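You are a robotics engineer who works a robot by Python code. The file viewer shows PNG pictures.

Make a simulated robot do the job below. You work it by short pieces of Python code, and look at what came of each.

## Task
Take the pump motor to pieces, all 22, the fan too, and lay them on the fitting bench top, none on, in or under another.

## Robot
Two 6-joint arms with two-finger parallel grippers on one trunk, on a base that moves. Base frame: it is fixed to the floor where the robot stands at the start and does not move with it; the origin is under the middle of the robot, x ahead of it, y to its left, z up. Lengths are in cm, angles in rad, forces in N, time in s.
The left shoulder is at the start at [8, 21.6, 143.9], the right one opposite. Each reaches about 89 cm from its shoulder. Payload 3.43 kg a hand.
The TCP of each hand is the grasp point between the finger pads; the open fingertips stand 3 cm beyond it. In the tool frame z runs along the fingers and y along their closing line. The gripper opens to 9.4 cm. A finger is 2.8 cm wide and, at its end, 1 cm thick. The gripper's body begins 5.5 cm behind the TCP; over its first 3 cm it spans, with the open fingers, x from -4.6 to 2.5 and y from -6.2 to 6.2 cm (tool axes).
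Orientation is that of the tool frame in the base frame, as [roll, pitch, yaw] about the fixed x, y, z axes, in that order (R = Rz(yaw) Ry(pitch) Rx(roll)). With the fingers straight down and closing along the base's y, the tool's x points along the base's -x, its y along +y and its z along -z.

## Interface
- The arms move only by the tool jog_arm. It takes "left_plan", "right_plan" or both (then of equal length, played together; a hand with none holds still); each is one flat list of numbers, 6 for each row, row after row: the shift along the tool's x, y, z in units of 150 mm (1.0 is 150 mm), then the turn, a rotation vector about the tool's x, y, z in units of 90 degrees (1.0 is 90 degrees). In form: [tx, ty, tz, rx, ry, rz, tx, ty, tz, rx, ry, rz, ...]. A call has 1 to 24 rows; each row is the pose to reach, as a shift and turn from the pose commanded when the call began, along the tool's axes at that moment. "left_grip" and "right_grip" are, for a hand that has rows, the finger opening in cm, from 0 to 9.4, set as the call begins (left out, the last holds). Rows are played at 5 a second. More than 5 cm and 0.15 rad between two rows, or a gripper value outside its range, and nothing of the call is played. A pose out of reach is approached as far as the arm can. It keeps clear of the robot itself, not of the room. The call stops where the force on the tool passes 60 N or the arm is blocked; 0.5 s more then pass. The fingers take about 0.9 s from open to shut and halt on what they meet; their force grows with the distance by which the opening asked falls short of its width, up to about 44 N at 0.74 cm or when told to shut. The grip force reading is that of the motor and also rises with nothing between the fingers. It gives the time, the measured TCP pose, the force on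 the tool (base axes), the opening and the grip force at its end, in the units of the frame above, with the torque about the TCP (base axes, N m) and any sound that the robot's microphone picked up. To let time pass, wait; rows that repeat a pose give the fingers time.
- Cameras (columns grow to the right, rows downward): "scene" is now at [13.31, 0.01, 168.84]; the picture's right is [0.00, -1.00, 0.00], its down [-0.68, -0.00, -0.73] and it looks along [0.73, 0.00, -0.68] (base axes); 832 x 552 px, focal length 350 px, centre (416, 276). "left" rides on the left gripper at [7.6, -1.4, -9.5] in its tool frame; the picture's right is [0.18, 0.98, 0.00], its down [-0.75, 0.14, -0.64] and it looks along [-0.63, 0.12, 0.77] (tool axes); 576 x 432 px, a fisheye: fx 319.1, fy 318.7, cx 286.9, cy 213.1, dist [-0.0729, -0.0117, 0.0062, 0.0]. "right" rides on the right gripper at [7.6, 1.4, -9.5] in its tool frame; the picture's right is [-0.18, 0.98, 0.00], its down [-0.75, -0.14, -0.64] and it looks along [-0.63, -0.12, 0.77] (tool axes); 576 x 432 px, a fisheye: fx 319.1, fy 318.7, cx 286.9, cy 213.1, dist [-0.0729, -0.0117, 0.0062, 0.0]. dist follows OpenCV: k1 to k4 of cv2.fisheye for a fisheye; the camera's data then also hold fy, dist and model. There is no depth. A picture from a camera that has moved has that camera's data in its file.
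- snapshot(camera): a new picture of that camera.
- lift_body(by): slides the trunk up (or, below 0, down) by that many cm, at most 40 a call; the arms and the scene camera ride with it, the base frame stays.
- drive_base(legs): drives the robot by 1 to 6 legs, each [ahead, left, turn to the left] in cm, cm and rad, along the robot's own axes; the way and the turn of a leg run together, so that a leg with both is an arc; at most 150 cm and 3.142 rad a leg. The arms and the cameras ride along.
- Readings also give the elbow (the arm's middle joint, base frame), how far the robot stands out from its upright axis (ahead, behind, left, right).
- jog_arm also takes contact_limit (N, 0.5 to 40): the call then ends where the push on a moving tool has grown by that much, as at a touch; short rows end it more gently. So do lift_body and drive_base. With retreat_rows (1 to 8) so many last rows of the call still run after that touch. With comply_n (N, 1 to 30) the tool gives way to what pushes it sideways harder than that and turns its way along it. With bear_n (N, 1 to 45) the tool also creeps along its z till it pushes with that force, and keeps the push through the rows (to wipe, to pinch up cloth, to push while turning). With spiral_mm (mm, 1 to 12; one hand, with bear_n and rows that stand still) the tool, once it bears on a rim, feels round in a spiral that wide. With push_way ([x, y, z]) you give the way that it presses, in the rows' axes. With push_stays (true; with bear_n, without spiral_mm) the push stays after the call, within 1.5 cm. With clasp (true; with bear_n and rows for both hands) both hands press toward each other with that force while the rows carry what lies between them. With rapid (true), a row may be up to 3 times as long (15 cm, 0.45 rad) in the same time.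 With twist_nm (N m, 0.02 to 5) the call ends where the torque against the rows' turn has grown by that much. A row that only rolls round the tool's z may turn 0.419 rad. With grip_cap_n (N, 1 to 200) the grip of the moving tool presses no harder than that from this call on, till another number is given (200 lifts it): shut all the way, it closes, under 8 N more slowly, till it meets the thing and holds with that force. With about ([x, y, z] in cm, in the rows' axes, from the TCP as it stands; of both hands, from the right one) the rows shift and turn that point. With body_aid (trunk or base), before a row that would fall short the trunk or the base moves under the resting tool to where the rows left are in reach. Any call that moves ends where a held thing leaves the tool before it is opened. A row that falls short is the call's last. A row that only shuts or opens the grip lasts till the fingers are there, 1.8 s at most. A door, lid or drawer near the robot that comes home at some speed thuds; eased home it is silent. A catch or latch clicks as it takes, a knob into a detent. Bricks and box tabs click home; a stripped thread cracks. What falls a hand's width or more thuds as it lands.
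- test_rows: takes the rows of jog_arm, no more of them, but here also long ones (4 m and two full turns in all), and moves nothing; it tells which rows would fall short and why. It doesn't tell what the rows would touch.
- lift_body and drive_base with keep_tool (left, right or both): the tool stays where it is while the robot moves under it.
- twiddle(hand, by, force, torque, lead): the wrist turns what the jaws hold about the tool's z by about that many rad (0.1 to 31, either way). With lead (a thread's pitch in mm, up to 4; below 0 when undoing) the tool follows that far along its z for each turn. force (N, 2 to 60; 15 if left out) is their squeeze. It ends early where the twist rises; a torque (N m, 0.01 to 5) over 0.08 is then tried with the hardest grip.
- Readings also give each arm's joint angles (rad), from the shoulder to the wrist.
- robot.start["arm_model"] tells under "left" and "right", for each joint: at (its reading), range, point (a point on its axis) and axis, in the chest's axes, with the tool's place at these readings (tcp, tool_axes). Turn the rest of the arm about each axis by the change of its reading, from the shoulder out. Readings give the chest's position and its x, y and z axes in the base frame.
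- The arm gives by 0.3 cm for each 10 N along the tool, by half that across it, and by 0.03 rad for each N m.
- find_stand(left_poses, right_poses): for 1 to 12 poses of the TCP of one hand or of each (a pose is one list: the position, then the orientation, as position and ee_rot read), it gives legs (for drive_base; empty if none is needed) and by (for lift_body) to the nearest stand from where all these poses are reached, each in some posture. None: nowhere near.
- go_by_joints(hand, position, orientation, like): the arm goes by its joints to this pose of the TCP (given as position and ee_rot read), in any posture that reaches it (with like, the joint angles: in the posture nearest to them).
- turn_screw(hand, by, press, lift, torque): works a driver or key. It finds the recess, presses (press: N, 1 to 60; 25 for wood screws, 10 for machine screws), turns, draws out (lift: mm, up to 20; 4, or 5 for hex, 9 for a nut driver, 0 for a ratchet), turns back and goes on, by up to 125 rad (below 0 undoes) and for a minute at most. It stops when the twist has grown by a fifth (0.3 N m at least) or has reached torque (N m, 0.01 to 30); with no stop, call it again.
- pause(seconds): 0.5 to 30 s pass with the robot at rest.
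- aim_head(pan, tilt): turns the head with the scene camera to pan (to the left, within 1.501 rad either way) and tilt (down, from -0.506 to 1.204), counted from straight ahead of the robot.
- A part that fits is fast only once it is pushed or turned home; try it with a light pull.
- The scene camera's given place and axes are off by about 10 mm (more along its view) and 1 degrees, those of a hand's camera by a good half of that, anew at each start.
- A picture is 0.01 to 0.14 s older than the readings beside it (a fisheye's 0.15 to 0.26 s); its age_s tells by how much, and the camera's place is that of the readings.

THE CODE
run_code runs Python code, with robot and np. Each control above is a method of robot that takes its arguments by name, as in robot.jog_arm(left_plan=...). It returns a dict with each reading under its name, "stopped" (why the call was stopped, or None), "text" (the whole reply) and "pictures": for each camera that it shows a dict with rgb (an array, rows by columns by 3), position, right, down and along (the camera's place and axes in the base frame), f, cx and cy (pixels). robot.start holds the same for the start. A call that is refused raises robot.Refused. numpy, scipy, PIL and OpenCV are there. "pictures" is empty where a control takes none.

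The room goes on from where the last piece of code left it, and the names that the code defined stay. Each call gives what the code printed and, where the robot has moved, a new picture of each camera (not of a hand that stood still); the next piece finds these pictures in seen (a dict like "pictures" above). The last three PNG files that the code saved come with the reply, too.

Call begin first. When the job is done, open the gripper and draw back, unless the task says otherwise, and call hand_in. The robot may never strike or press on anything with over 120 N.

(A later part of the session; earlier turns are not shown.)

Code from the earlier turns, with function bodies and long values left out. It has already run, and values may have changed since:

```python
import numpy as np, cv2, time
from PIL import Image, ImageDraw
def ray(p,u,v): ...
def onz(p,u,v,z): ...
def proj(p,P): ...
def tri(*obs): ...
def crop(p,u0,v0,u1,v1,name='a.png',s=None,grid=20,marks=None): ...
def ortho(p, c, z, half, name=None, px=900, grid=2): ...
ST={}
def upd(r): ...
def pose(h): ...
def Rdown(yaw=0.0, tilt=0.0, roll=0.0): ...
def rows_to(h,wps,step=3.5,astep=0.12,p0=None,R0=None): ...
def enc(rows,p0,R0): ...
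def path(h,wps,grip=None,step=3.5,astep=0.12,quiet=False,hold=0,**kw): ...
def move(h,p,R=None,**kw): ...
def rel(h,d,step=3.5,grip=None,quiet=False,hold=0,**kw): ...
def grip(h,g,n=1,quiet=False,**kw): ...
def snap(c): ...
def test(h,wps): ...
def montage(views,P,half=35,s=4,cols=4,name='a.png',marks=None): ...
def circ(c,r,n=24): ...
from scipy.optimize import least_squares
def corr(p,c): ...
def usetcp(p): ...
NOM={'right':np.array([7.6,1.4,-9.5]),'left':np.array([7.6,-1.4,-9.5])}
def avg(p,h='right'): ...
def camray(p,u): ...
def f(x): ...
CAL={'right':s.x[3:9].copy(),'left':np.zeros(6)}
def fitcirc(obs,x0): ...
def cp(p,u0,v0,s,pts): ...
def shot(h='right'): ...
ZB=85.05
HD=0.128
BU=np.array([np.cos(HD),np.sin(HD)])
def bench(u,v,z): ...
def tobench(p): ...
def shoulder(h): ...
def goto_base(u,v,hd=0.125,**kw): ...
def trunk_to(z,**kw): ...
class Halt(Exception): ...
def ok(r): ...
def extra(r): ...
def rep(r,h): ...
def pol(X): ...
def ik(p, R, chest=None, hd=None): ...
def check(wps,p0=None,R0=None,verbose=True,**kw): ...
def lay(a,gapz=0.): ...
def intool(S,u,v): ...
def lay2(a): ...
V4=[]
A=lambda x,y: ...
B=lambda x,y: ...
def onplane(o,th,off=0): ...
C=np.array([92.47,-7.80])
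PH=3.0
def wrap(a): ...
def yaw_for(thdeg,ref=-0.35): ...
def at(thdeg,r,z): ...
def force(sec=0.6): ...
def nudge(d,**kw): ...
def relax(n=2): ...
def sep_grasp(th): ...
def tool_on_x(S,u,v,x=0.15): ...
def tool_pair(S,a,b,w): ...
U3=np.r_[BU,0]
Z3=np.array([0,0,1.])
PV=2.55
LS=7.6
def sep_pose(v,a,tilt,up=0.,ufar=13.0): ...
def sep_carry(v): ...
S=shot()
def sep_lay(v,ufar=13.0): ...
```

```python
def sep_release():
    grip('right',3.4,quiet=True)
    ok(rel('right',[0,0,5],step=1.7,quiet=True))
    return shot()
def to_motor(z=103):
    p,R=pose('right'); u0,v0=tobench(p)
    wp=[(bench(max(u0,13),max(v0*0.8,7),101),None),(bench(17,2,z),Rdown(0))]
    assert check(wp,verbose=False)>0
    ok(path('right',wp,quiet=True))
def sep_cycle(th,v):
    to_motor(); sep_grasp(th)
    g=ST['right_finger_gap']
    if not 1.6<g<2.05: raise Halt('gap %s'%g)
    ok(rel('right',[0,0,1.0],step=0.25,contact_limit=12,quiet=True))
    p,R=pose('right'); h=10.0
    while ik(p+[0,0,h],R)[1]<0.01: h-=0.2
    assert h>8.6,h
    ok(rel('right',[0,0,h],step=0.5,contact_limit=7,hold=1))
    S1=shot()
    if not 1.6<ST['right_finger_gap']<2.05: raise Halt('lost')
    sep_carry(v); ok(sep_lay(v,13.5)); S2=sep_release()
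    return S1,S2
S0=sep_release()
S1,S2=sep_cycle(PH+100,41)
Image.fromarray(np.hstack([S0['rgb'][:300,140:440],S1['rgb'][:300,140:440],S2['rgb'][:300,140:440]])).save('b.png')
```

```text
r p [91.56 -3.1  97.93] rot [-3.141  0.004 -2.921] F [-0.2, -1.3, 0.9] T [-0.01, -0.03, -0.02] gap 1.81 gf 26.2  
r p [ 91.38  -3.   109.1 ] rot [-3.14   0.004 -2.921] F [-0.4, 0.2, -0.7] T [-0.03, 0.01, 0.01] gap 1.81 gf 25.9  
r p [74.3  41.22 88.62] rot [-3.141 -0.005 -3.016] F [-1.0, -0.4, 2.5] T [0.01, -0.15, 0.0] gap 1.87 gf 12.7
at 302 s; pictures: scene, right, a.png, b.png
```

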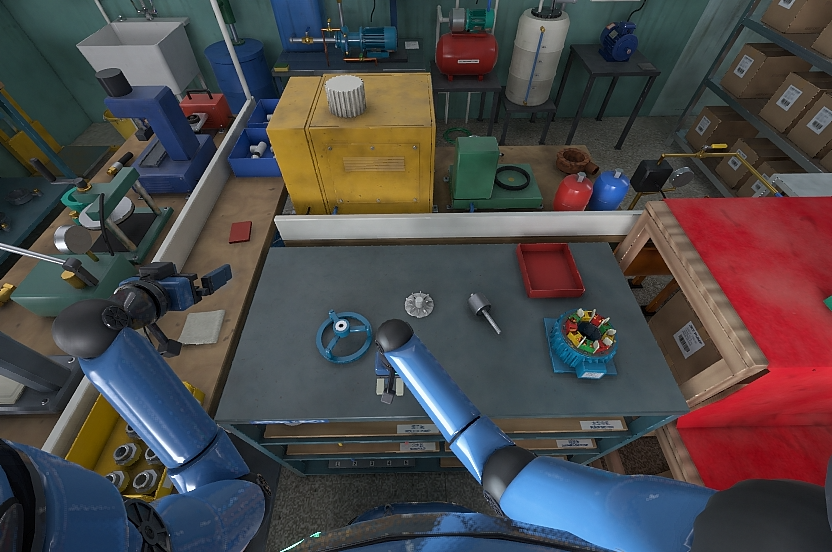

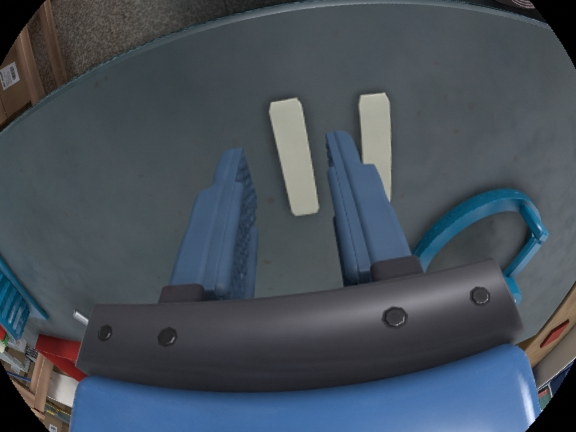

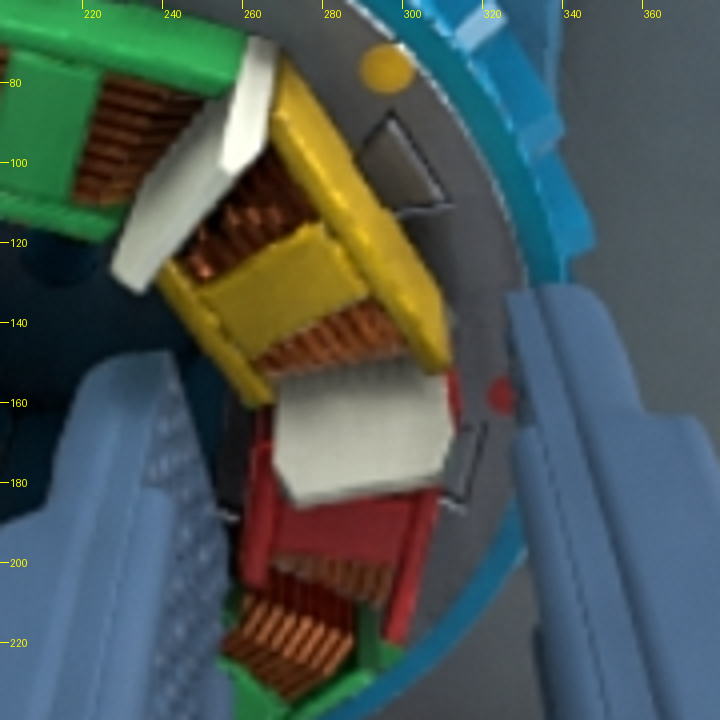

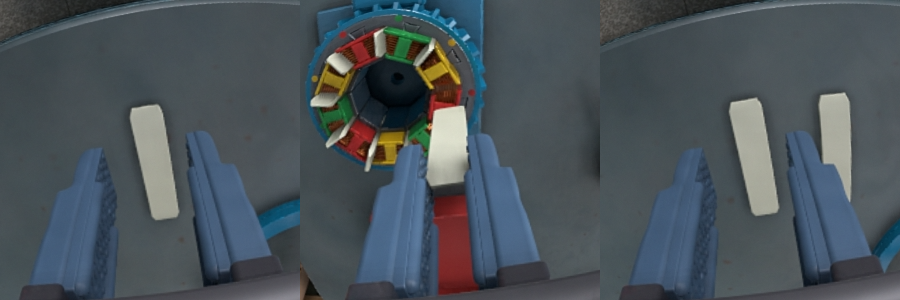

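```python
out=[]
try:
    for th,v in [(PH+140,36),(PH+180,31),(PH+220,26)]:
        out.append(sep_cycle(th,v))
finally:
    if out: Image.fromarray(np.vstack([np.hstack([o[i]['rgb'][:300,140:440] for o in out]) for i in (0,1)])).save('b.png')
```

```text
r p [88.55 -4.72 98.3 ] rot [ 3.139  0.    -2.223] F [-0.3, -0.4, 0.9] T [-0.03, 0.0, 0.03] gap 1.81 gf 26.1  
r p [ 88.42  -4.76 108.36] rot [ 3.14   0.    -2.223] F [-0.2, -0.1, 0.1] T [-0.05, -0.05, 0.06] gap 1.81 gf 25.3  
r p [75.05 36.21 88.96] rot [-3.14  -0.001 -3.01 ] F [-1.0, -1.1, 1.8] T [0.01, -0.14, -0.02] gap 1.84 gf 12.6  
r p [87.62 -7.99 98.26] rot [-3.141  0.002  1.623] F [0.5, -1.5, 1.9] T [-0.07, -0.03, 0.02] gap 1.81 gf 26.0  
r p [ 87.78  -7.97 108.47] rot [-3.141  0.002  1.623] F [-1.2, 0.8, 0.5] T [0.0, -0.03, 0.01] gap 1.8 gf 26.1  
r p [75.56 31.65 88.75] rot [-3.138  0.001 -3.01 ] F [-0.2, 0.3, 2.3] T [-0.01, -0.11, -0.03] gap 1.86 gf 13.0  
r p [ 88.86 -11.06  98.39] rot [-3.138  0.002  2.319] F [-0.2, 0.1, 1.3] T [0.01, 0.04, 0.0] gap 1.77 gf 25.6  
r p [ 88.73 -11.24 109.05] rot [-3.14   0.002  2.319] F [0.0, -0.2, 0.1] T [0.0, 0.0, 0.01] gap 1.77 gf 25.2  
r p [76.29 26.39 88.53] rot [-3.141  0.003 -3.01 ] F [-1.1, -0.1, 1.6] T [0.01, -0.09, 0.04] gap 1.83 gf 12.7
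at 377 s; pictures: scene, right, a.png, b.png
```

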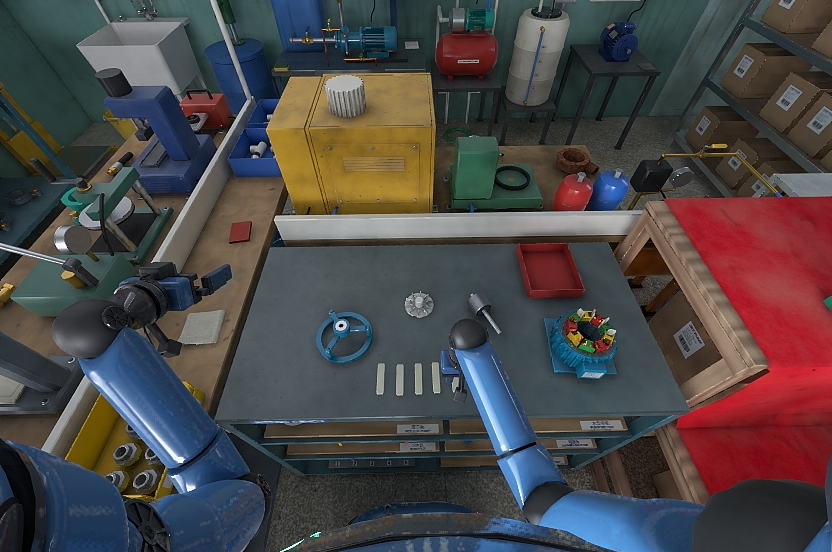

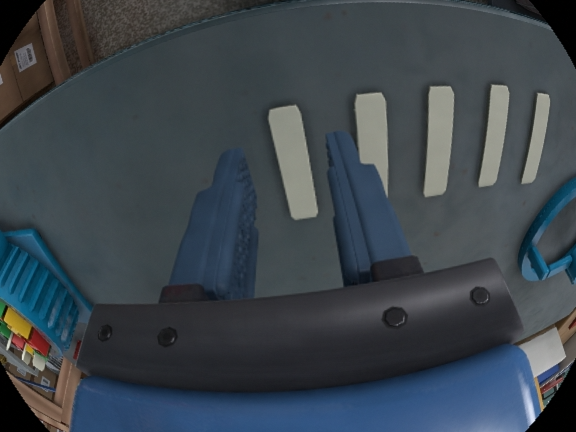

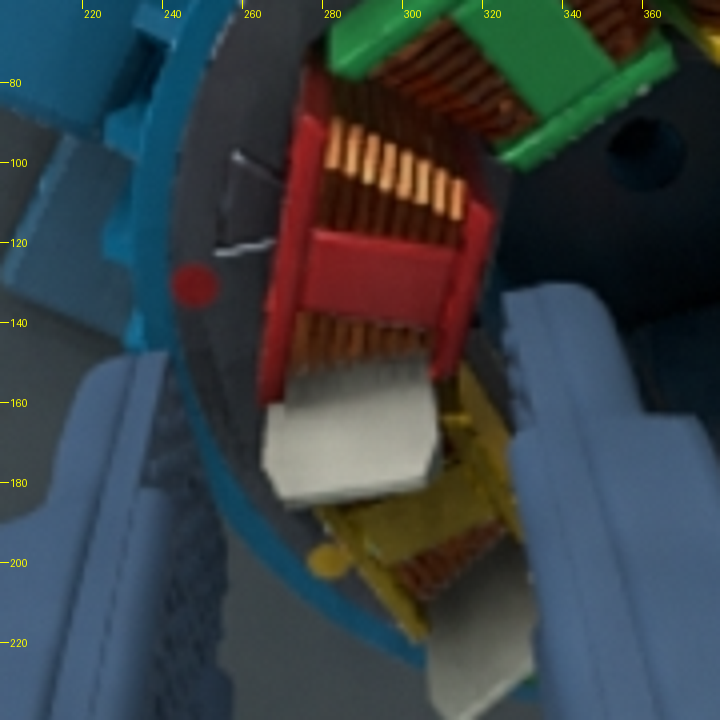

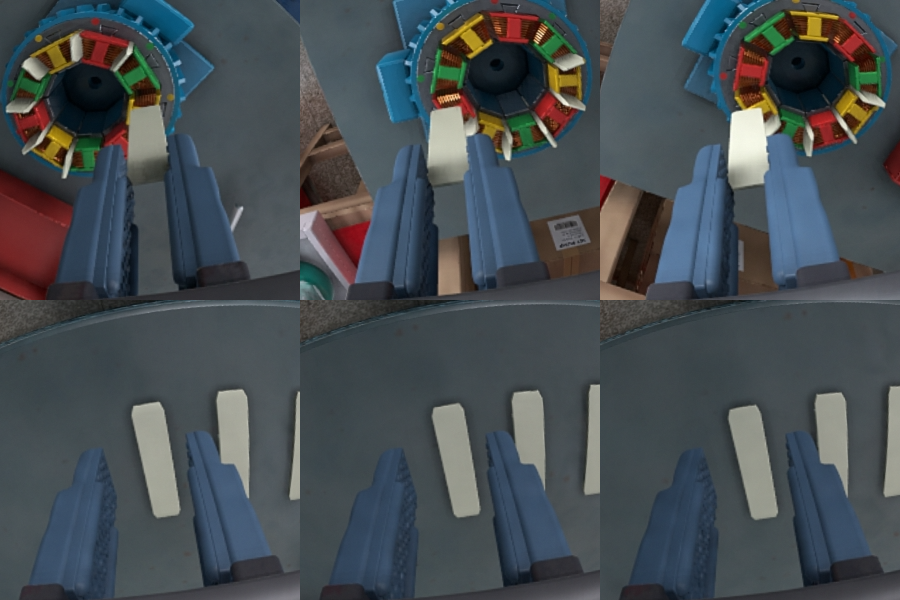

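```python
out=[]
try:
    for th,v in [(PH+260,21),(PH+300,16),(PH+340,11),(PH+20,6)]:
        out.append(sep_cycle(th,v))
finally:
    if out: Image.fromarray(np.vstack([np.hstack([o[i]['rgb'][:300,140:440] for o in out]) for i in (0,1)])).save('b.png')
```

```text
r p [ 91.69 -12.43  98.2 ] rot [-3.14  -0.002  3.014] F [-0.6, -0.3, 0.7] T [0.0, 0.01, -0.02] gap 1.8 gf 21.9  
r p [ 91.55 -12.54 108.98] rot [-3.14  -0.002  3.014] F [0.2, 0.0, 0.5] T [0.0, -0.02, 0.0] gap 1.8 gf 21.9  
r p [76.81 21.56 88.5 ] rot [-3.139  0.    -3.022] F [-0.1, -0.4, 0.0] T [-0.01, -0.06, 0.01] gap 1.84 gf 11.6  
r p [ 95.31 -12.13  98.36] rot [ 3.141  0.003 -2.567] F [-0.2, -0.3, -0.1] T [0.0, 0.08, 0.0] gap 1.77 gf 21.8  
r p [ 95.35 -12.16 109.23] rot [ 3.141  0.005 -2.567] F [-0.2, 1.0, -0.4] T [0.03, 0.0, 0.0] gap 1.77 gf 21.4  
r p [77.36 16.5  88.6 ] rot [ 3.141  0.002 -3.019] F [-0.2, 0.2, 1.3] T [0.03, -0.11, -0.01] gap 1.83 gf 12.8  
r p [97.27 -9.19 98.25] rot [3.141 0.004 1.271] F [0.9, -0.9, 0.9] T [-0.02, 0.05, 0.02] gap 1.82 gf 22.0  
r p [ 97.31  -9.25 109.2 ] rot [3.141 0.004 1.271] F [0.1, 0.5, -0.3] T [0.01, 0.0, 0.01] gap 1.82 gf 21.7  
r p [78.25 11.76 88.43] rot [ 3.139  0.004 -3.017] F [0.2, 0.8, 2.5] T [0.06, -0.08, 0.02] gap 1.83 gf 11.8  
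r p [96.96 -6.07 98.14] rot [-3.136  0.003  1.978] F [-0.2, -0.2, 0.2] T [0.0, -0.02, -0.02] gap 1.79 gf 26.1  
r p [ 96.92  -5.86 109.37] rot [-3.138  0.003  1.978] F [-0.6, -0.6, -0.4] T [-0.03, 0.0, 0.01] gap 1.79 gf 25.6  
r p [78.8   6.7  88.71] rot [ 3.139  0.009 -3.013] F [-0.2, 0.4, 0.7] T [0.03, -0.04, 0.0] gap 1.83 gf 12.5
at 472 s; pictures: scene, right, a.png, b.png
```

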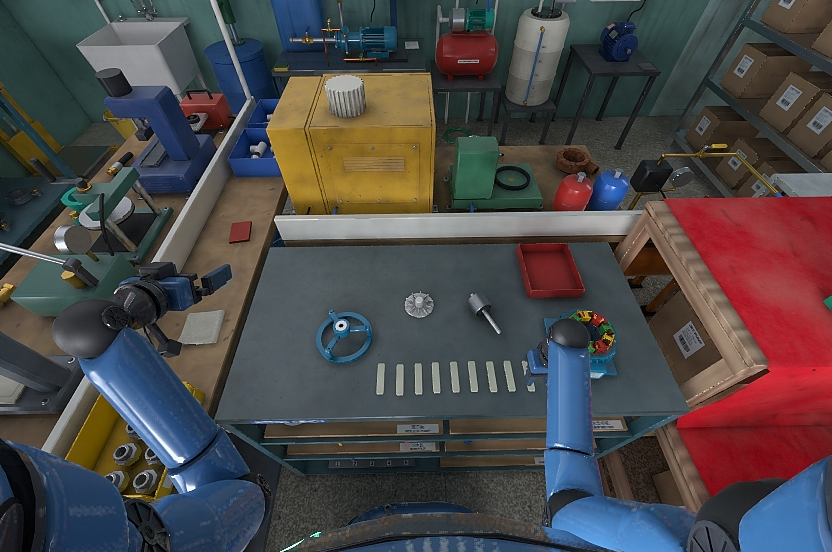

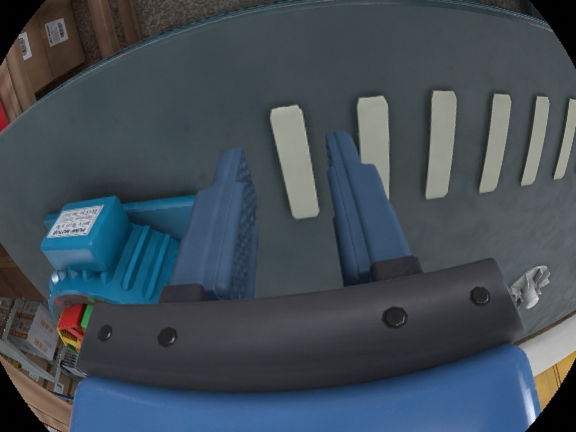

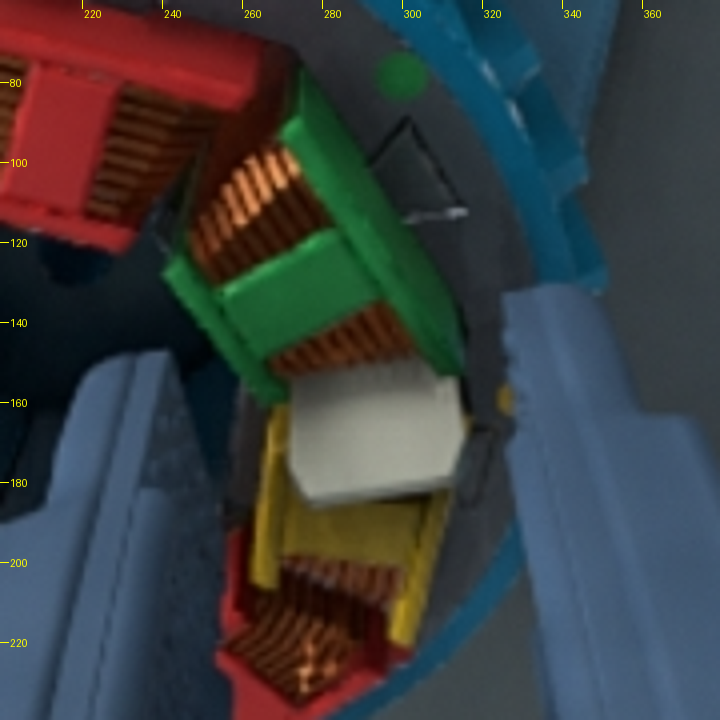

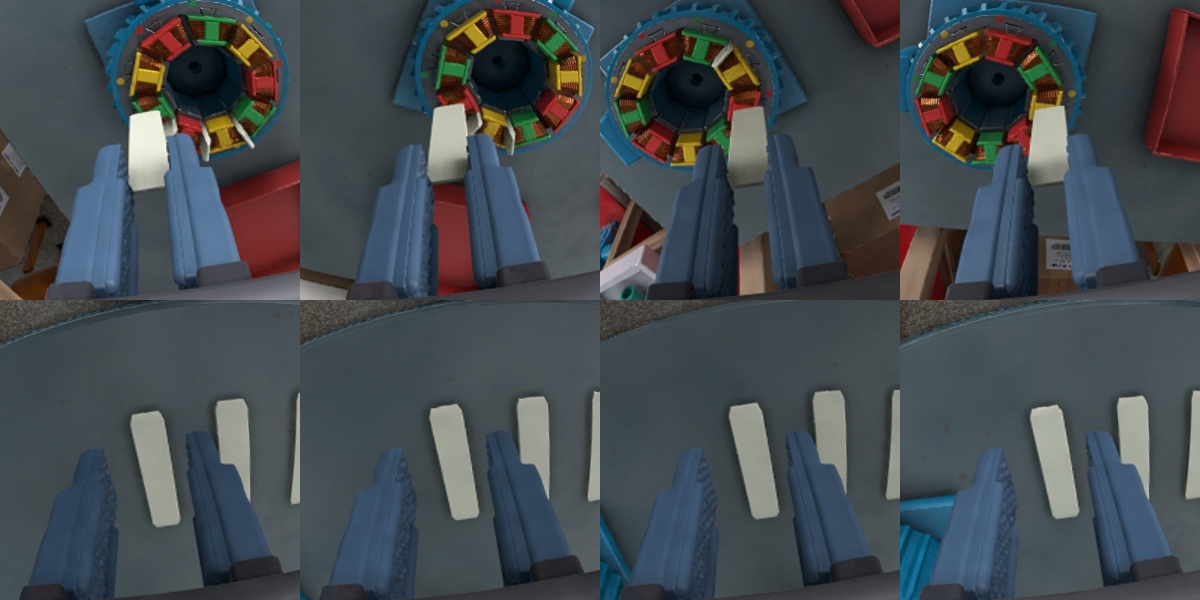

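```python
r=ok(move('right',bench(13,5,102),Rdown(0)))
r=goto_base(-35,36)
r=trunk_to(149.3)
print(tobench(shoulder('right')),np.linalg.norm(shoulder('right')[:2]-C))
def tshot():
    # picture whose camera sits exactly at its calibrated place on the tool
    r=robot.snapshot(camera='right'); p=dict(r['pictures']['right']); p['tcp'],p['R']=pose('right')
    M=np.array([[-0.184,0.983,0.0],[-0.753,-0.141,-0.643],[-0.632,-0.119,0.766]])
    u,_,vt=np.linalg.svd(M); M=u@vt
    p['position']=p['tcp']+p['R']@NOM['right']; p['right'],p['down'],p['along']=(p['R']@M.T).T
    return corr(p,CAL['right'])
def toolview(S,z,half=3.5,px=700,name='a.png'):
    # top view in tool axes at height z; up = tool -x, right = tool -y
    t=(np.arange(px)+.5)/px*2*half-half
    P=S['tcp']+t[:,None,None]*S['R'][:,0]-t[None,:,None]*S['R'][:,1]; P=P+S['R'][:,2]*((z-P[...,2])/S['R'][2,2])[...,None]
    uv=proj(S,P).astype(np.float32); o=cv2.remap(S['rgb'],uv[...,0],uv[...,1],cv2.INTER_CUBIC)
    if name:
        I=Image.fromarray(o); D=ImageDraw.Draw(I); c=px/2; s=px/2/half
        D.line([c-15,c,c+15,c],fill='cyan'); D.line([c,c-15,c,c+15],fill='cyan'); D.rectangle([c-1.05*s,c-1.4*s,c+1.05*s,c+1.4*s],outline='cyan'); I.save(name)
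    return o
th=PH+80; R=Rdown(yaw_for(th))
r=ok(path('right',[(at(th,4.65,101),R),(at(th,4.65,98.8),R)],grip=3.6,astep=0.14,hold=2))
S=tshot(); toolview(S,95.05)
```

```text
r p [ 86.11   6.59 102.05] rot [-3.141 -0.007 -3.14 ] F [0.2, 0.9, -1.2] T [-0.01, 0.04, 0.02] gap 3.44 gf 0.0  
base [34.36, 31.52, 0.127] [-34.895  36.271] None 
trunk [34.08, 31.5, 149.37] None 
[-27.179  14.687] 51.30832083448454
r p [93.11 -3.28 98.79] rot [-3.139 -0.001  3.022] F [0.3, -1.6, 0.5] T [-0.03, -0.01, 0.02] gap 3.63 gf 0.0
at 478 s; pictures: scene, right, left, a.png
```

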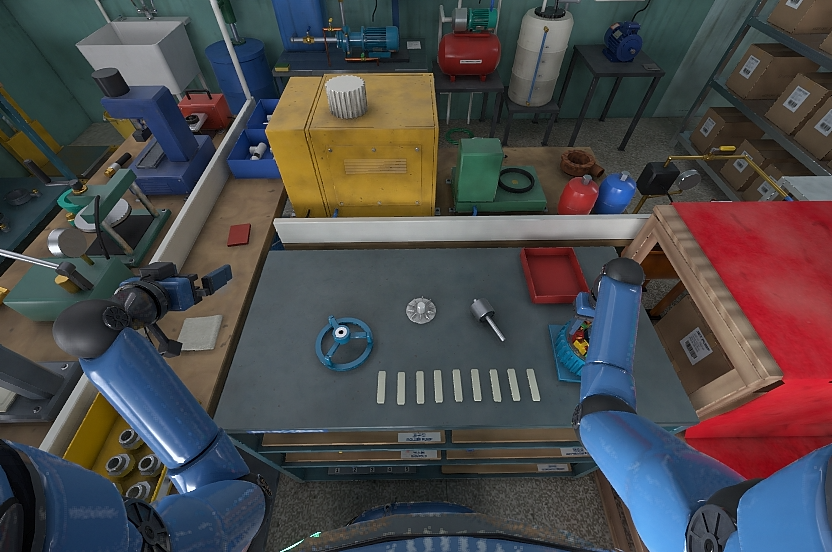

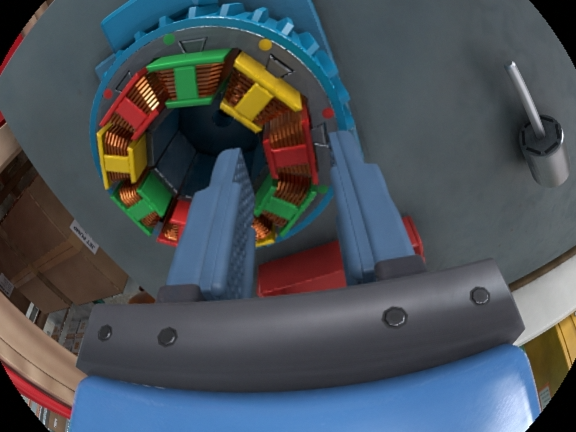

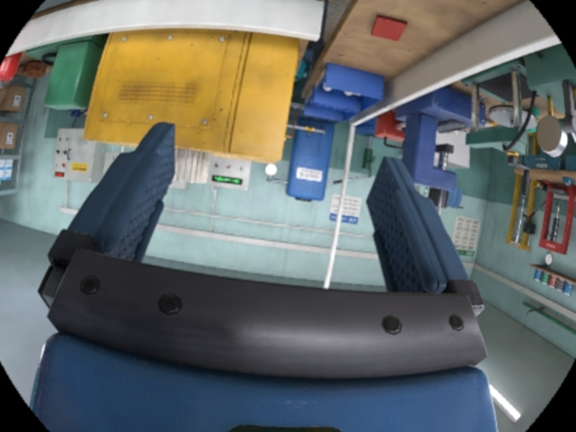

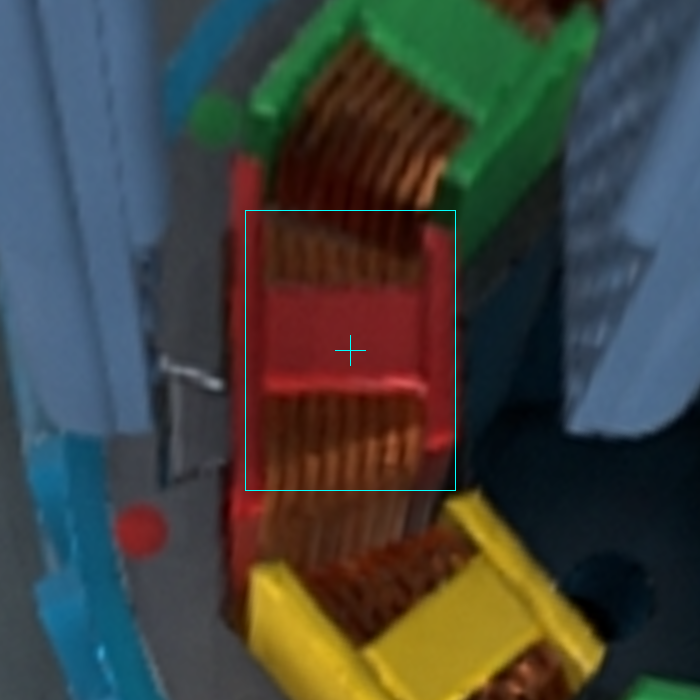

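```python
t,R=pose('right')
r=nudge(R@np.array([-0.165,0.08,0]))
r=ok(rel('right',[0,0,-(t[2]-96.75)],step=0.3,contact_limit=4,hold=1))
S=tshot(); toolview(S,95.05)
r=grip('right',0,grip_cap_n=30); relax()
r=rel('right',[0,0,1.0],step=0.2,contact_limit=15,hold=2)
crop(shot(),190,60,390,260,'b.png',s=4)
```

```text
r p [93.27 -3.19 96.61] rot [-3.139 -0.001  3.022] F [0.0, -0.1, -0.1] T [0.0, 0.01, 0.01] gap 3.63 gf 0.0  
r p [93.15 -3.35 96.8 ] rot [-3.135 -0.001  3.017] F [-1.1, -2.4, 0.5] T [-0.05, 0.01, -0.05] gap 2.16 gf 26.0  
  relax [-1.3 -2.2  1.7]
  relax [-1.7 -0.1 -0.4]
r p [93.19 -3.09 97.81] rot [-3.136 -0.003  3.019] F [-0.9, 0.2, -2.5] T [-0.02, 0.08, 0.0] gap 2.16 gf 25.9
at 487 s; pictures: scene, right, a.png, b.png
```

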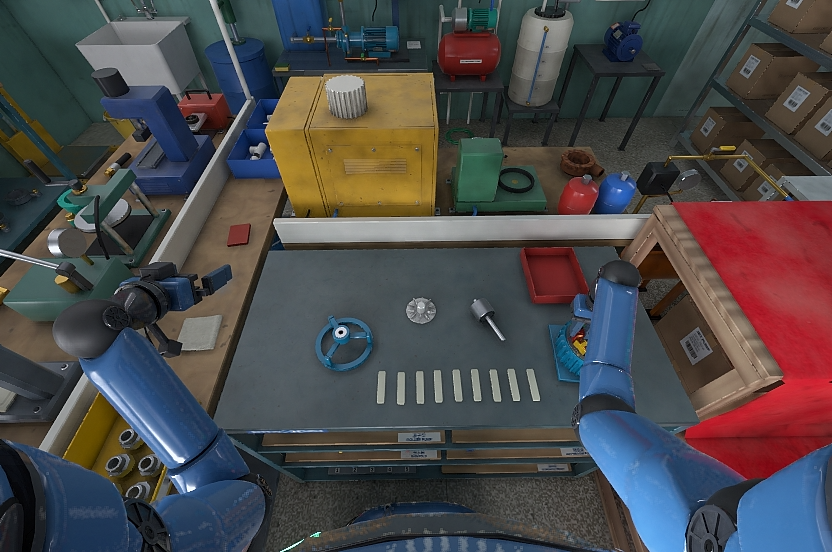

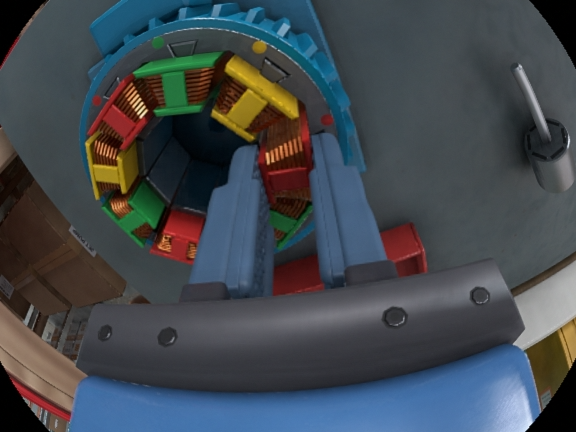

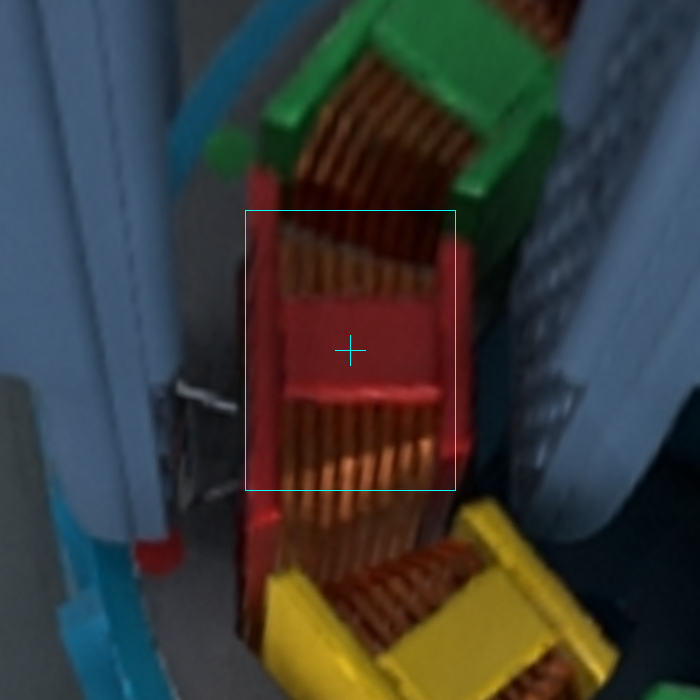

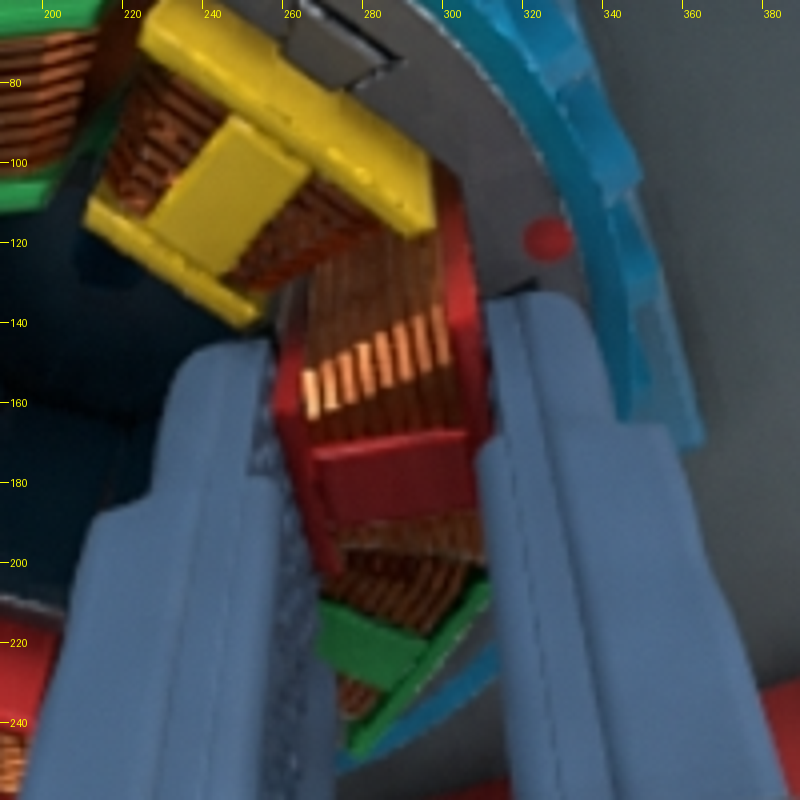

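```python
r=ok(rel('right',[0,0,9.7],step=0.45,contact_limit=8,hold=2))
crop(shot(),170,20,410,260,'b.png',s=4)
r=ok(move('right',bench(22,14,107),Rdown(HD),step=2))
LP1=pose('left')
r=ok(path('left',[(bench(10,60,118),Rdown(-0.3,0.9)),(bench(8,36,103),Rdown(-0.9,0.85))],hold=2))
L=shot('left'); uv=proj(L,pose('right')[0]-[0,0,6]); crop(L,uv[0]-70,uv[1]-70,uv[0]+70,uv[1]+70,'a.png')
```

```text
r p [ 93.18  -3.43 107.55] rot [-3.136 -0.001  3.019] F [0.0, -0.4, -1.7] T [-0.03, 0.01, -0.01] gap 2.16 gf 25.7  
r p [ 93.75  16.85 106.95] rot [ 3.137  0.004 -3.018] F [-0.3, 0.2, -2.7] T [-0.03, 0.01, 0.0] gap 2.16 gf 25.9  
l p [ 76.81  36.7  103.13] rot [3.139 0.851 2.24 ] F [-0.4, 0.1, -0.6] T [0.0, -0.03, 0.02] gap 9.41 gf 0.0
at 499 s; pictures: scene, right, left, b.png, a.png
```

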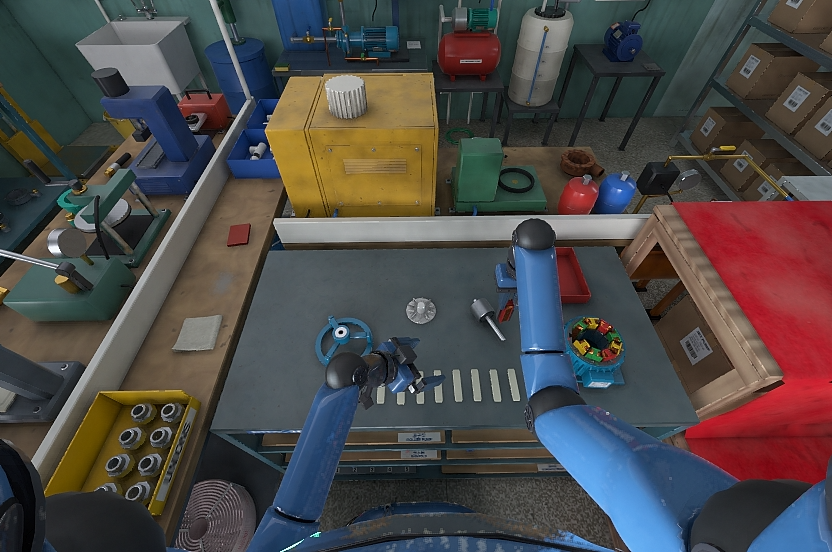

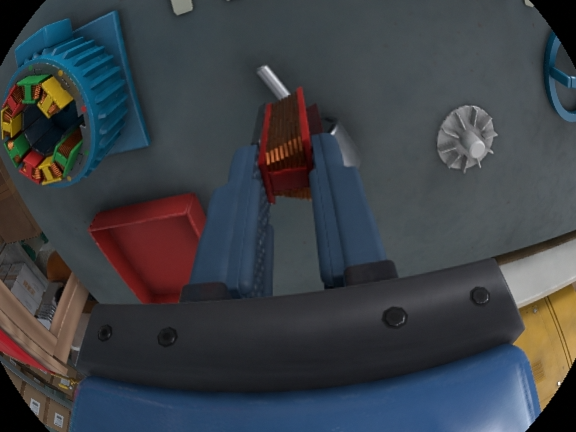

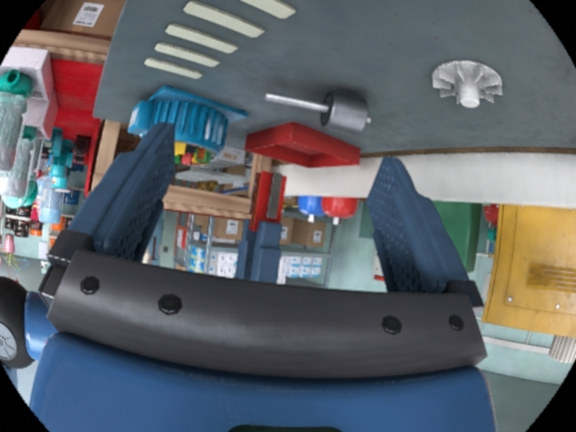

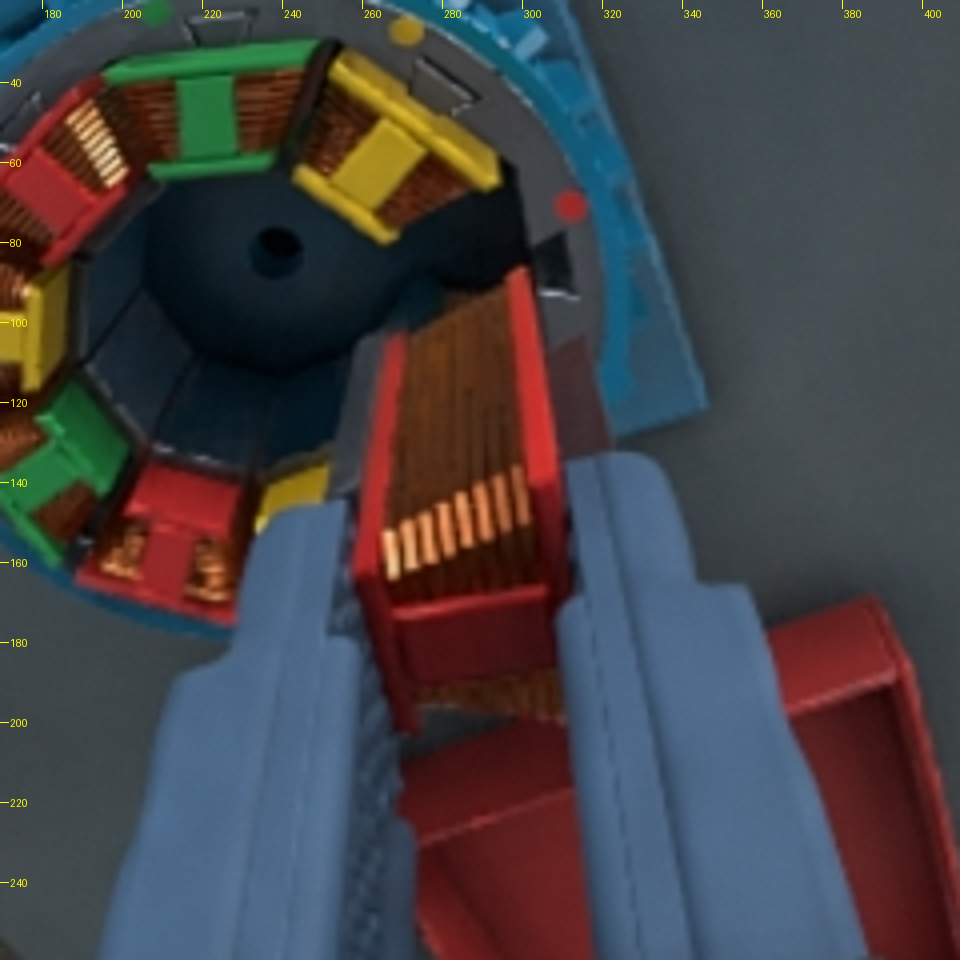

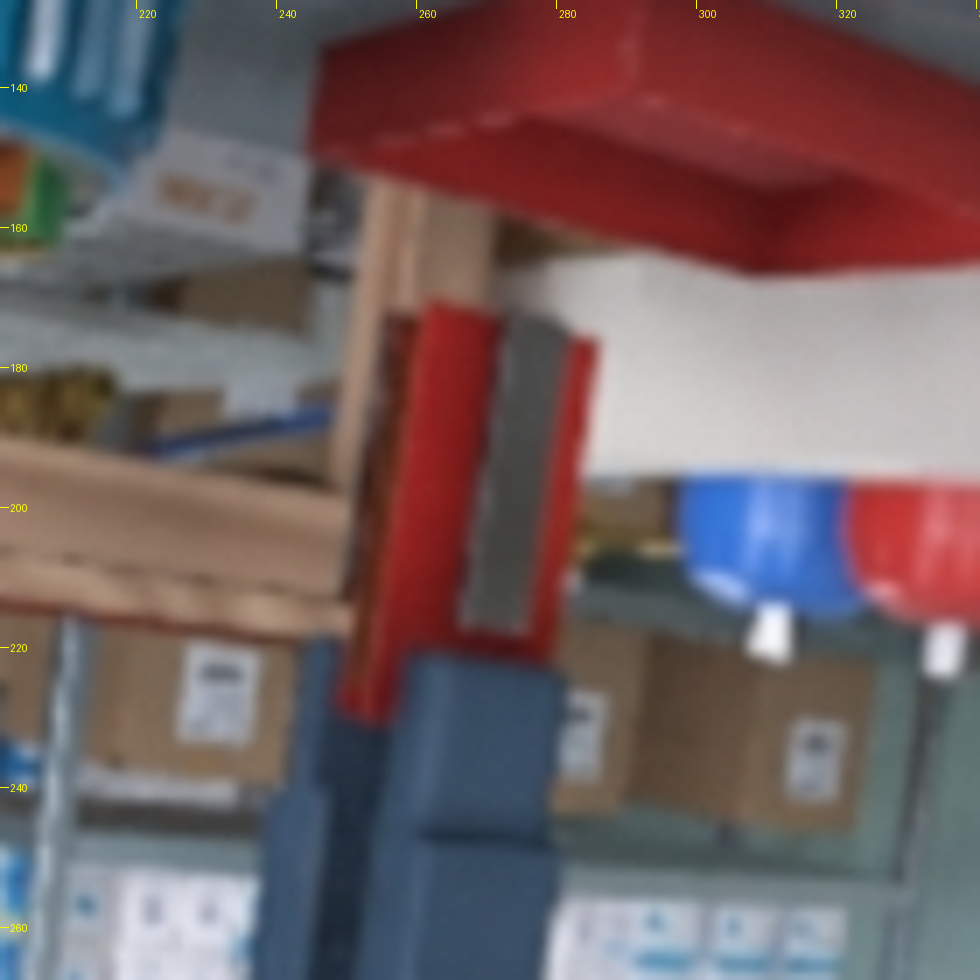

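```python
r=ok(path('left',[(bench(10,60,118),Rdown(-0.3,0.9)),LP1]))
r=trunk_to(146.5)
def coil_place(u,v,zg=96.75):
    p,R=pose('right'); u0,v0=tobench(p); Rp=Rdown(HD); zt=zg-3.05
    wp=[]
    if v0<3:
        y0=wrap(ST['right_ee_rot'][2]+np.pi)
        wp.append((bench(max(u0,20),5,p[2]),Rdown(y0+np.clip(HD-y0,-0.7,0.7))))
    wp+=[(bench(max(u,20),19,102),Rp),(bench(u,v,zt+2),Rp)] if v>24 and False else [(bench(max(u,19),max(v-6,17),102.5),Rp),(bench(u,v,102),Rp),(bench(u,v,zt+1.5),Rp)]
    m=check(wp,verbose=False); assert m>0,m
    ok(path('right',wp,step=2.5,astep=0.14,hold=1,quiet=True))
    r=rel('right',[0,0,-2.4],step=0.15,contact_limit=3)
    z=pose('right')[0][2]
    if not r['stopped'] or abs(z-zt)>0.6: raise Halt('touch at %.2f, expected %.2f'%(z,zt))
    nudge([0,0,-0.06])
    grip('right',3.6,quiet=True)
    ok(rel('right',[0,0,4],step=1.4,quiet=True))
    return shot()
S=coil_place(24.5,43.5,96.8)
crop(S,170,20,410,260,'a.png',s=4)
```

```text
l p [ 79.13  79.42 125.25] rot [ 3.137  0.991 -3.044] F [-0.1, -0.2, -0.1] T [-0.01, 0.0, 0.02] gap 9.41 gf 0.1  
trunk [34.02, 31.5, 146.47] None 
r p [92.16 46.28 93.72] rot [ 3.141 -0.001 -3.008] F [0.1, 0.4, -2.0] T [0.02, 0.03, 0.0] gap 2.16 gf 25.9 STOP stopped in row 12 (right hand): the force on the tool changed by as mu
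at 513 s; pictures: scene, right, left, a.png
```

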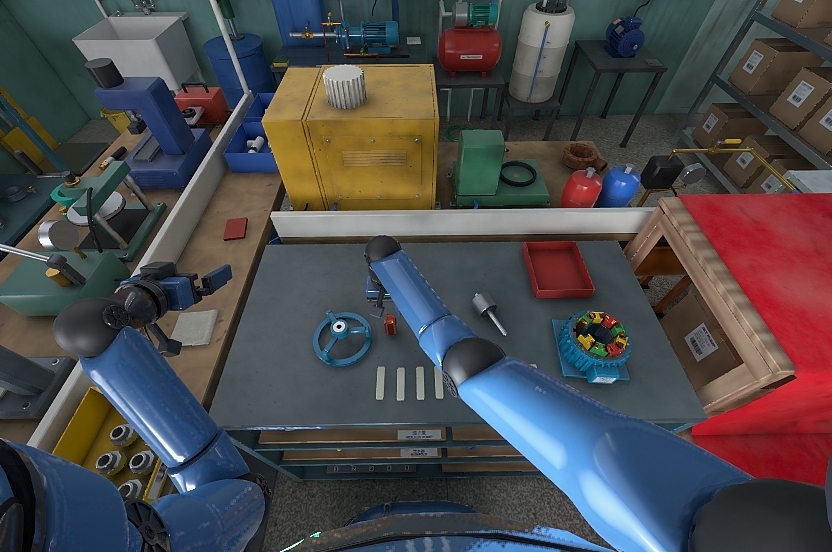

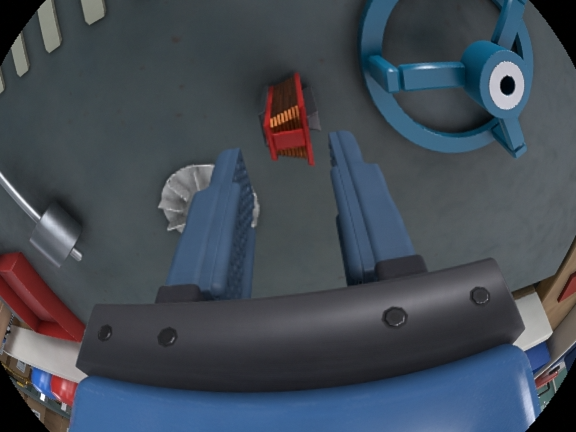

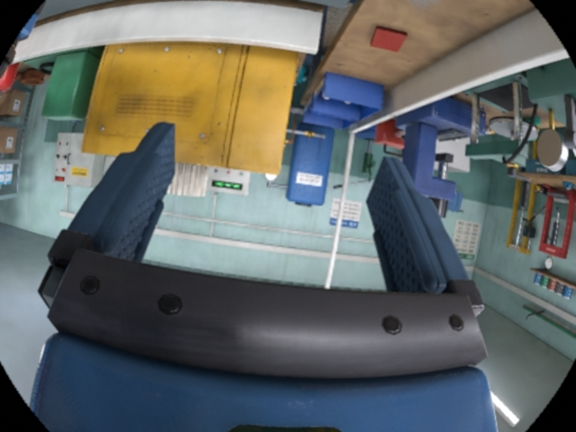

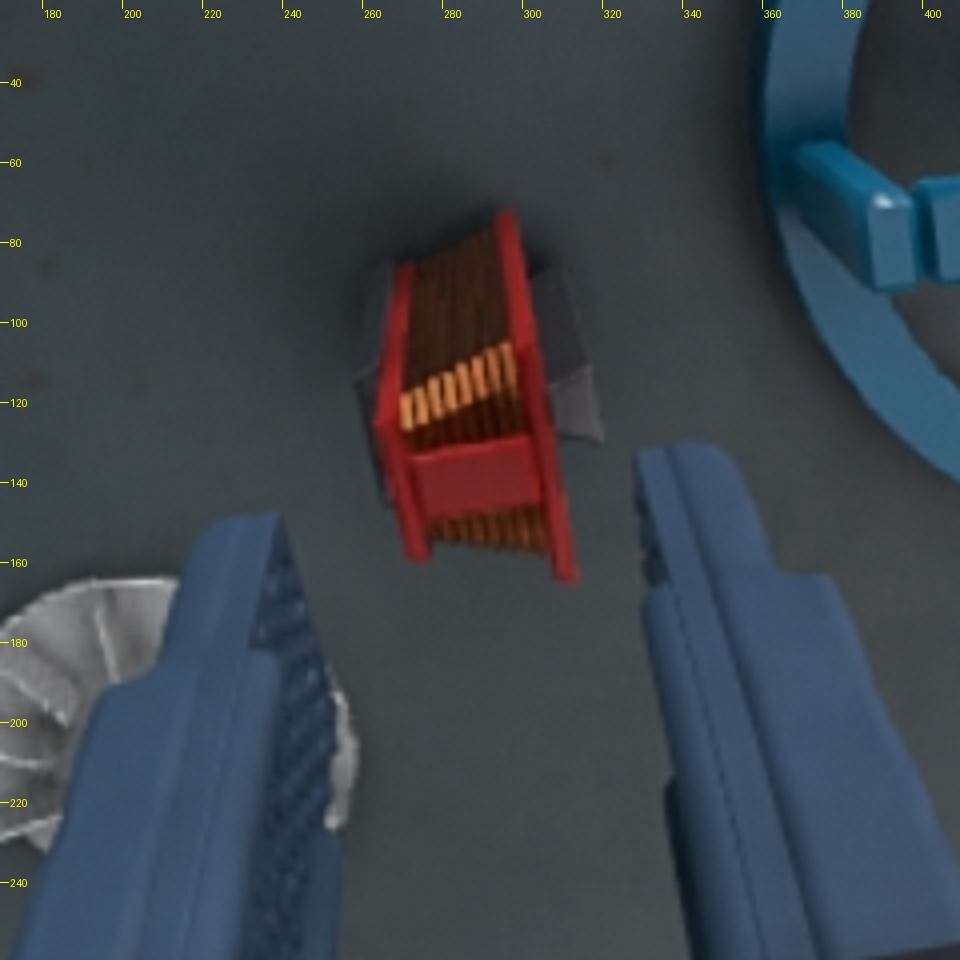

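```python
def coil_cycle(th,u,v,off=0.3):
    p,R=pose('right'); u0,v0=tobench(p)
    R=Rdown(yaw_for(th)); tn=np.array([-np.sin(np.radians(th)),np.cos(np.radians(th)),0])*off
    wp=[(bench(max(u0,19),max(v0-4,15),101),None),(bench(19,4,101.5),Rdown(np.clip(yaw_for(th),-0.6,0.8))),(at(th,4.65,101)+tn,R),(at(th,4.65,99)+tn,R)]
    m=check(wp,verbose=False); assert m>0,m
    ok(path('right',wp,grip=3.6,astep=0.14,hold=2,quiet=True))
    ok(move('right',at(th,4.65,96.75)+tn,R,step=0.35,contact_limit=4,hold=1,quiet=True))
    S0=toolview(tshot(),95.05,px=300,name=None)
    grip('right',0,grip_cap_n=30); zg=pose('right')[0][2]
    g=ST['right_finger_gap']
    if not 2.0<g<2.3: raise Halt('gap %s'%g)
    relax()
    ok(rel('right',[0,0,1.0],step=0.25,contact_limit=12,quiet=True))
    p,R=pose('right'); h=7.8
    while ik(p+[0,0,h],R)[1]<0.01: h-=0.1
    assert h>6.9,h
    ok(rel('right',[0,0,h],step=0.4,contact_limit=8,hold=2))
    S1=shot()
    if not 2.0<ST['right_finger_gap']<2.3: raise Halt('lost')
    S2=coil_place(u,v,0.5*(zg+96.75))
    return S0,S1['rgb'][:300,140:440],S2['rgb'][:300,140:440]
out=[]
try:
    for th,u,v in [(PH+40,24.5,38),(PH,24.5,32.5),(PH-40,24.5,27)]:
        out.append(coil_cycle(th,u,v))
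finally:
    if out: Image.fromarray(np.vstack([np.hstack([o[i] for o in out]) for i in (0,1,2)])).save('b.png')
```

```text
r p [95.84 -4.42 96.86] rot [3.14  0.    2.322] F [0.7, -0.3, 3.2] T [0.06, -0.12, 0.02] gap 2.13 gf 26.4  
r p [ 95.83  -4.37 105.36] rot [-3.141 -0.001  2.323] F [-0.2, -0.2, -2.5] T [-0.02, -0.03, -0.05] gap 2.13 gf 26.6  
Traceback (most recent call last):
  File "code56", line 26, in <module>
    out.append(coil_cycle(th,u,v))
               ~~~~~~~~~~^^^^^^^^
  File "code56", line 21, in coil_cycle
    S2=coil_place(u,v,0.5*(zg+96.75))
  File "code55", line 11, in coil_place
    m=check(wp,verbose=False); assert m>0,m
                                      ^^^
AssertionError: -0.0049664100596609195
at 528 s; pictures: scene, right
```

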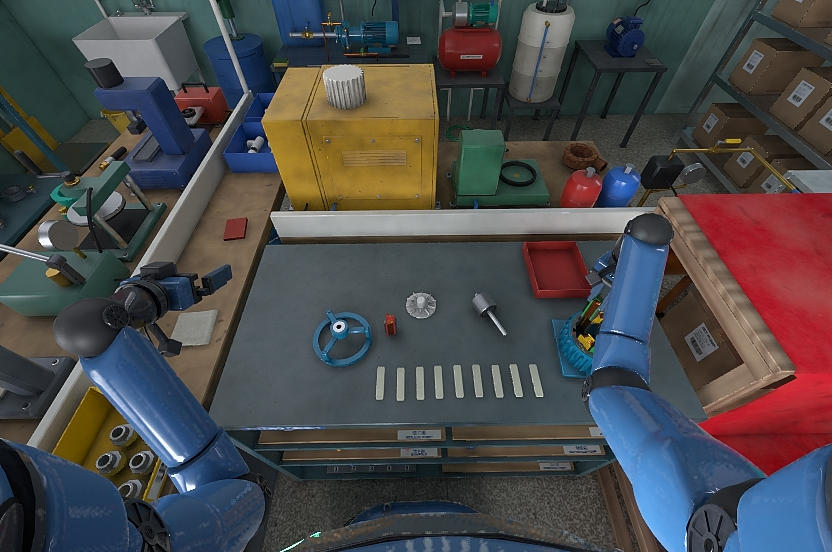

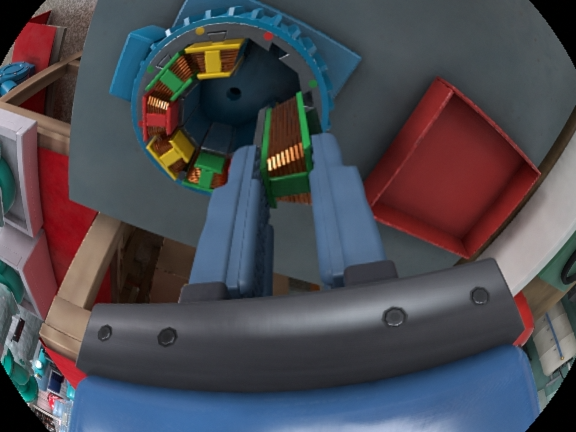

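```python
def coil_place(u,v,zg=96.75):
    p,R=pose('right'); u0,v0=tobench(p); Rp=Rdown(HD); zt=zg-3.05
    y0=wrap(ST['right_ee_rot'][2]+np.pi)
    wp=[(bench(max(u0,25),4,p[2]),Rdown(y0+np.clip(HD-y0,-0.7,0.7))),(bench(max(u,21),max(v-6,17),102.5),Rp),(bench(u,v,102),Rp),(bench(u,v,zt+1.5),Rp)]
    m=check(wp,verbose=False); assert m>0,m
    ok(path('right',wp,step=2.5,astep=0.14,hold=1,quiet=True))
    r=rel('right',[0,0,-2.4],step=0.15,contact_limit=3)
    z=pose('right')[0][2]
    if not r['stopped'] or abs(z-zt)>0.6: raise Halt('touch at %.2f, expected %.2f'%(z,zt))
    nudge([0,0,-0.06])
    grip('right',3.6,quiet=True)
    ok(rel('right',[0,0,4],step=1.4,quiet=True))
    return shot()
S=coil_place(24.5,38,96.8)
out=[]
try:
    for th,u,v in [(PH,24.5,32.5),(PH-40,24.5,27)]:
        out.append(coil_cycle(th,u,v))
finally:
    if out: Image.fromarray(np.vstack([np.hstack([o[i] for o in out]) for i in (0,1,2)])).save('b.png')
```

```text
r p [93.27 40.79 93.67] rot [ 3.141  0.002 -3.012] F [-0.1, 1.2, -1.6] T [0.01, 0.03, -0.03] gap 2.13 gf 26.4 STOP stopped in row 12 (right hand): the force on the tool changed by as mu 
r p [97.31 -7.04 96.97] rot [-3.136  0.     1.625] F [-1.5, -0.4, 0.7] T [-0.01, 0.02, -0.01] gap 2.19 gf 25.3  
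  relax [-2.5 -0.6 -0.2]
  relax [-1.5 -0.9  0.2]
r p [ 97.2   -7.02 105.71] rot [-3.137  0.     1.625] F [0.8, 0.1, -2.0] T [0.04, 0.0, -0.01] gap 2.19 gf 24.9  
r p [93.98 35.26 94.02] rot [ 3.14   0.    -3.017] F [0.1, -0.8, -2.1] T [-0.01, 0.03, 0.01] gap 2.19 gf 25.7 STOP stopped in row 12 (right hand): the force on the tool changed by as mu 
r p [ 96.6  -10.34  96.93] rot [-3.137  0.    -2.213] F [0.2, 1.1, 0.9] T [-0.02, -0.01, -0.02] gap 2.16 gf 25.1  
r p [ 96.43 -10.43 105.49] rot [-3.137  0.001 -2.213] F [0.3, -0.2, -1.9] T [0.03, 0.02, 0.0] gap 2.16 gf 25.2  
r p [94.49 30.12 93.81] rot [ 3.14  -0.004 -3.005] F [-0.4, -0.3, -1.5] T [-0.02, -0.01, -0.01] gap 2.16 gf 25.1 STOP stopped in row 13 (right hand): the force on the tool changed by as mu
at 591 s; pictures: scene, right, b.png
```

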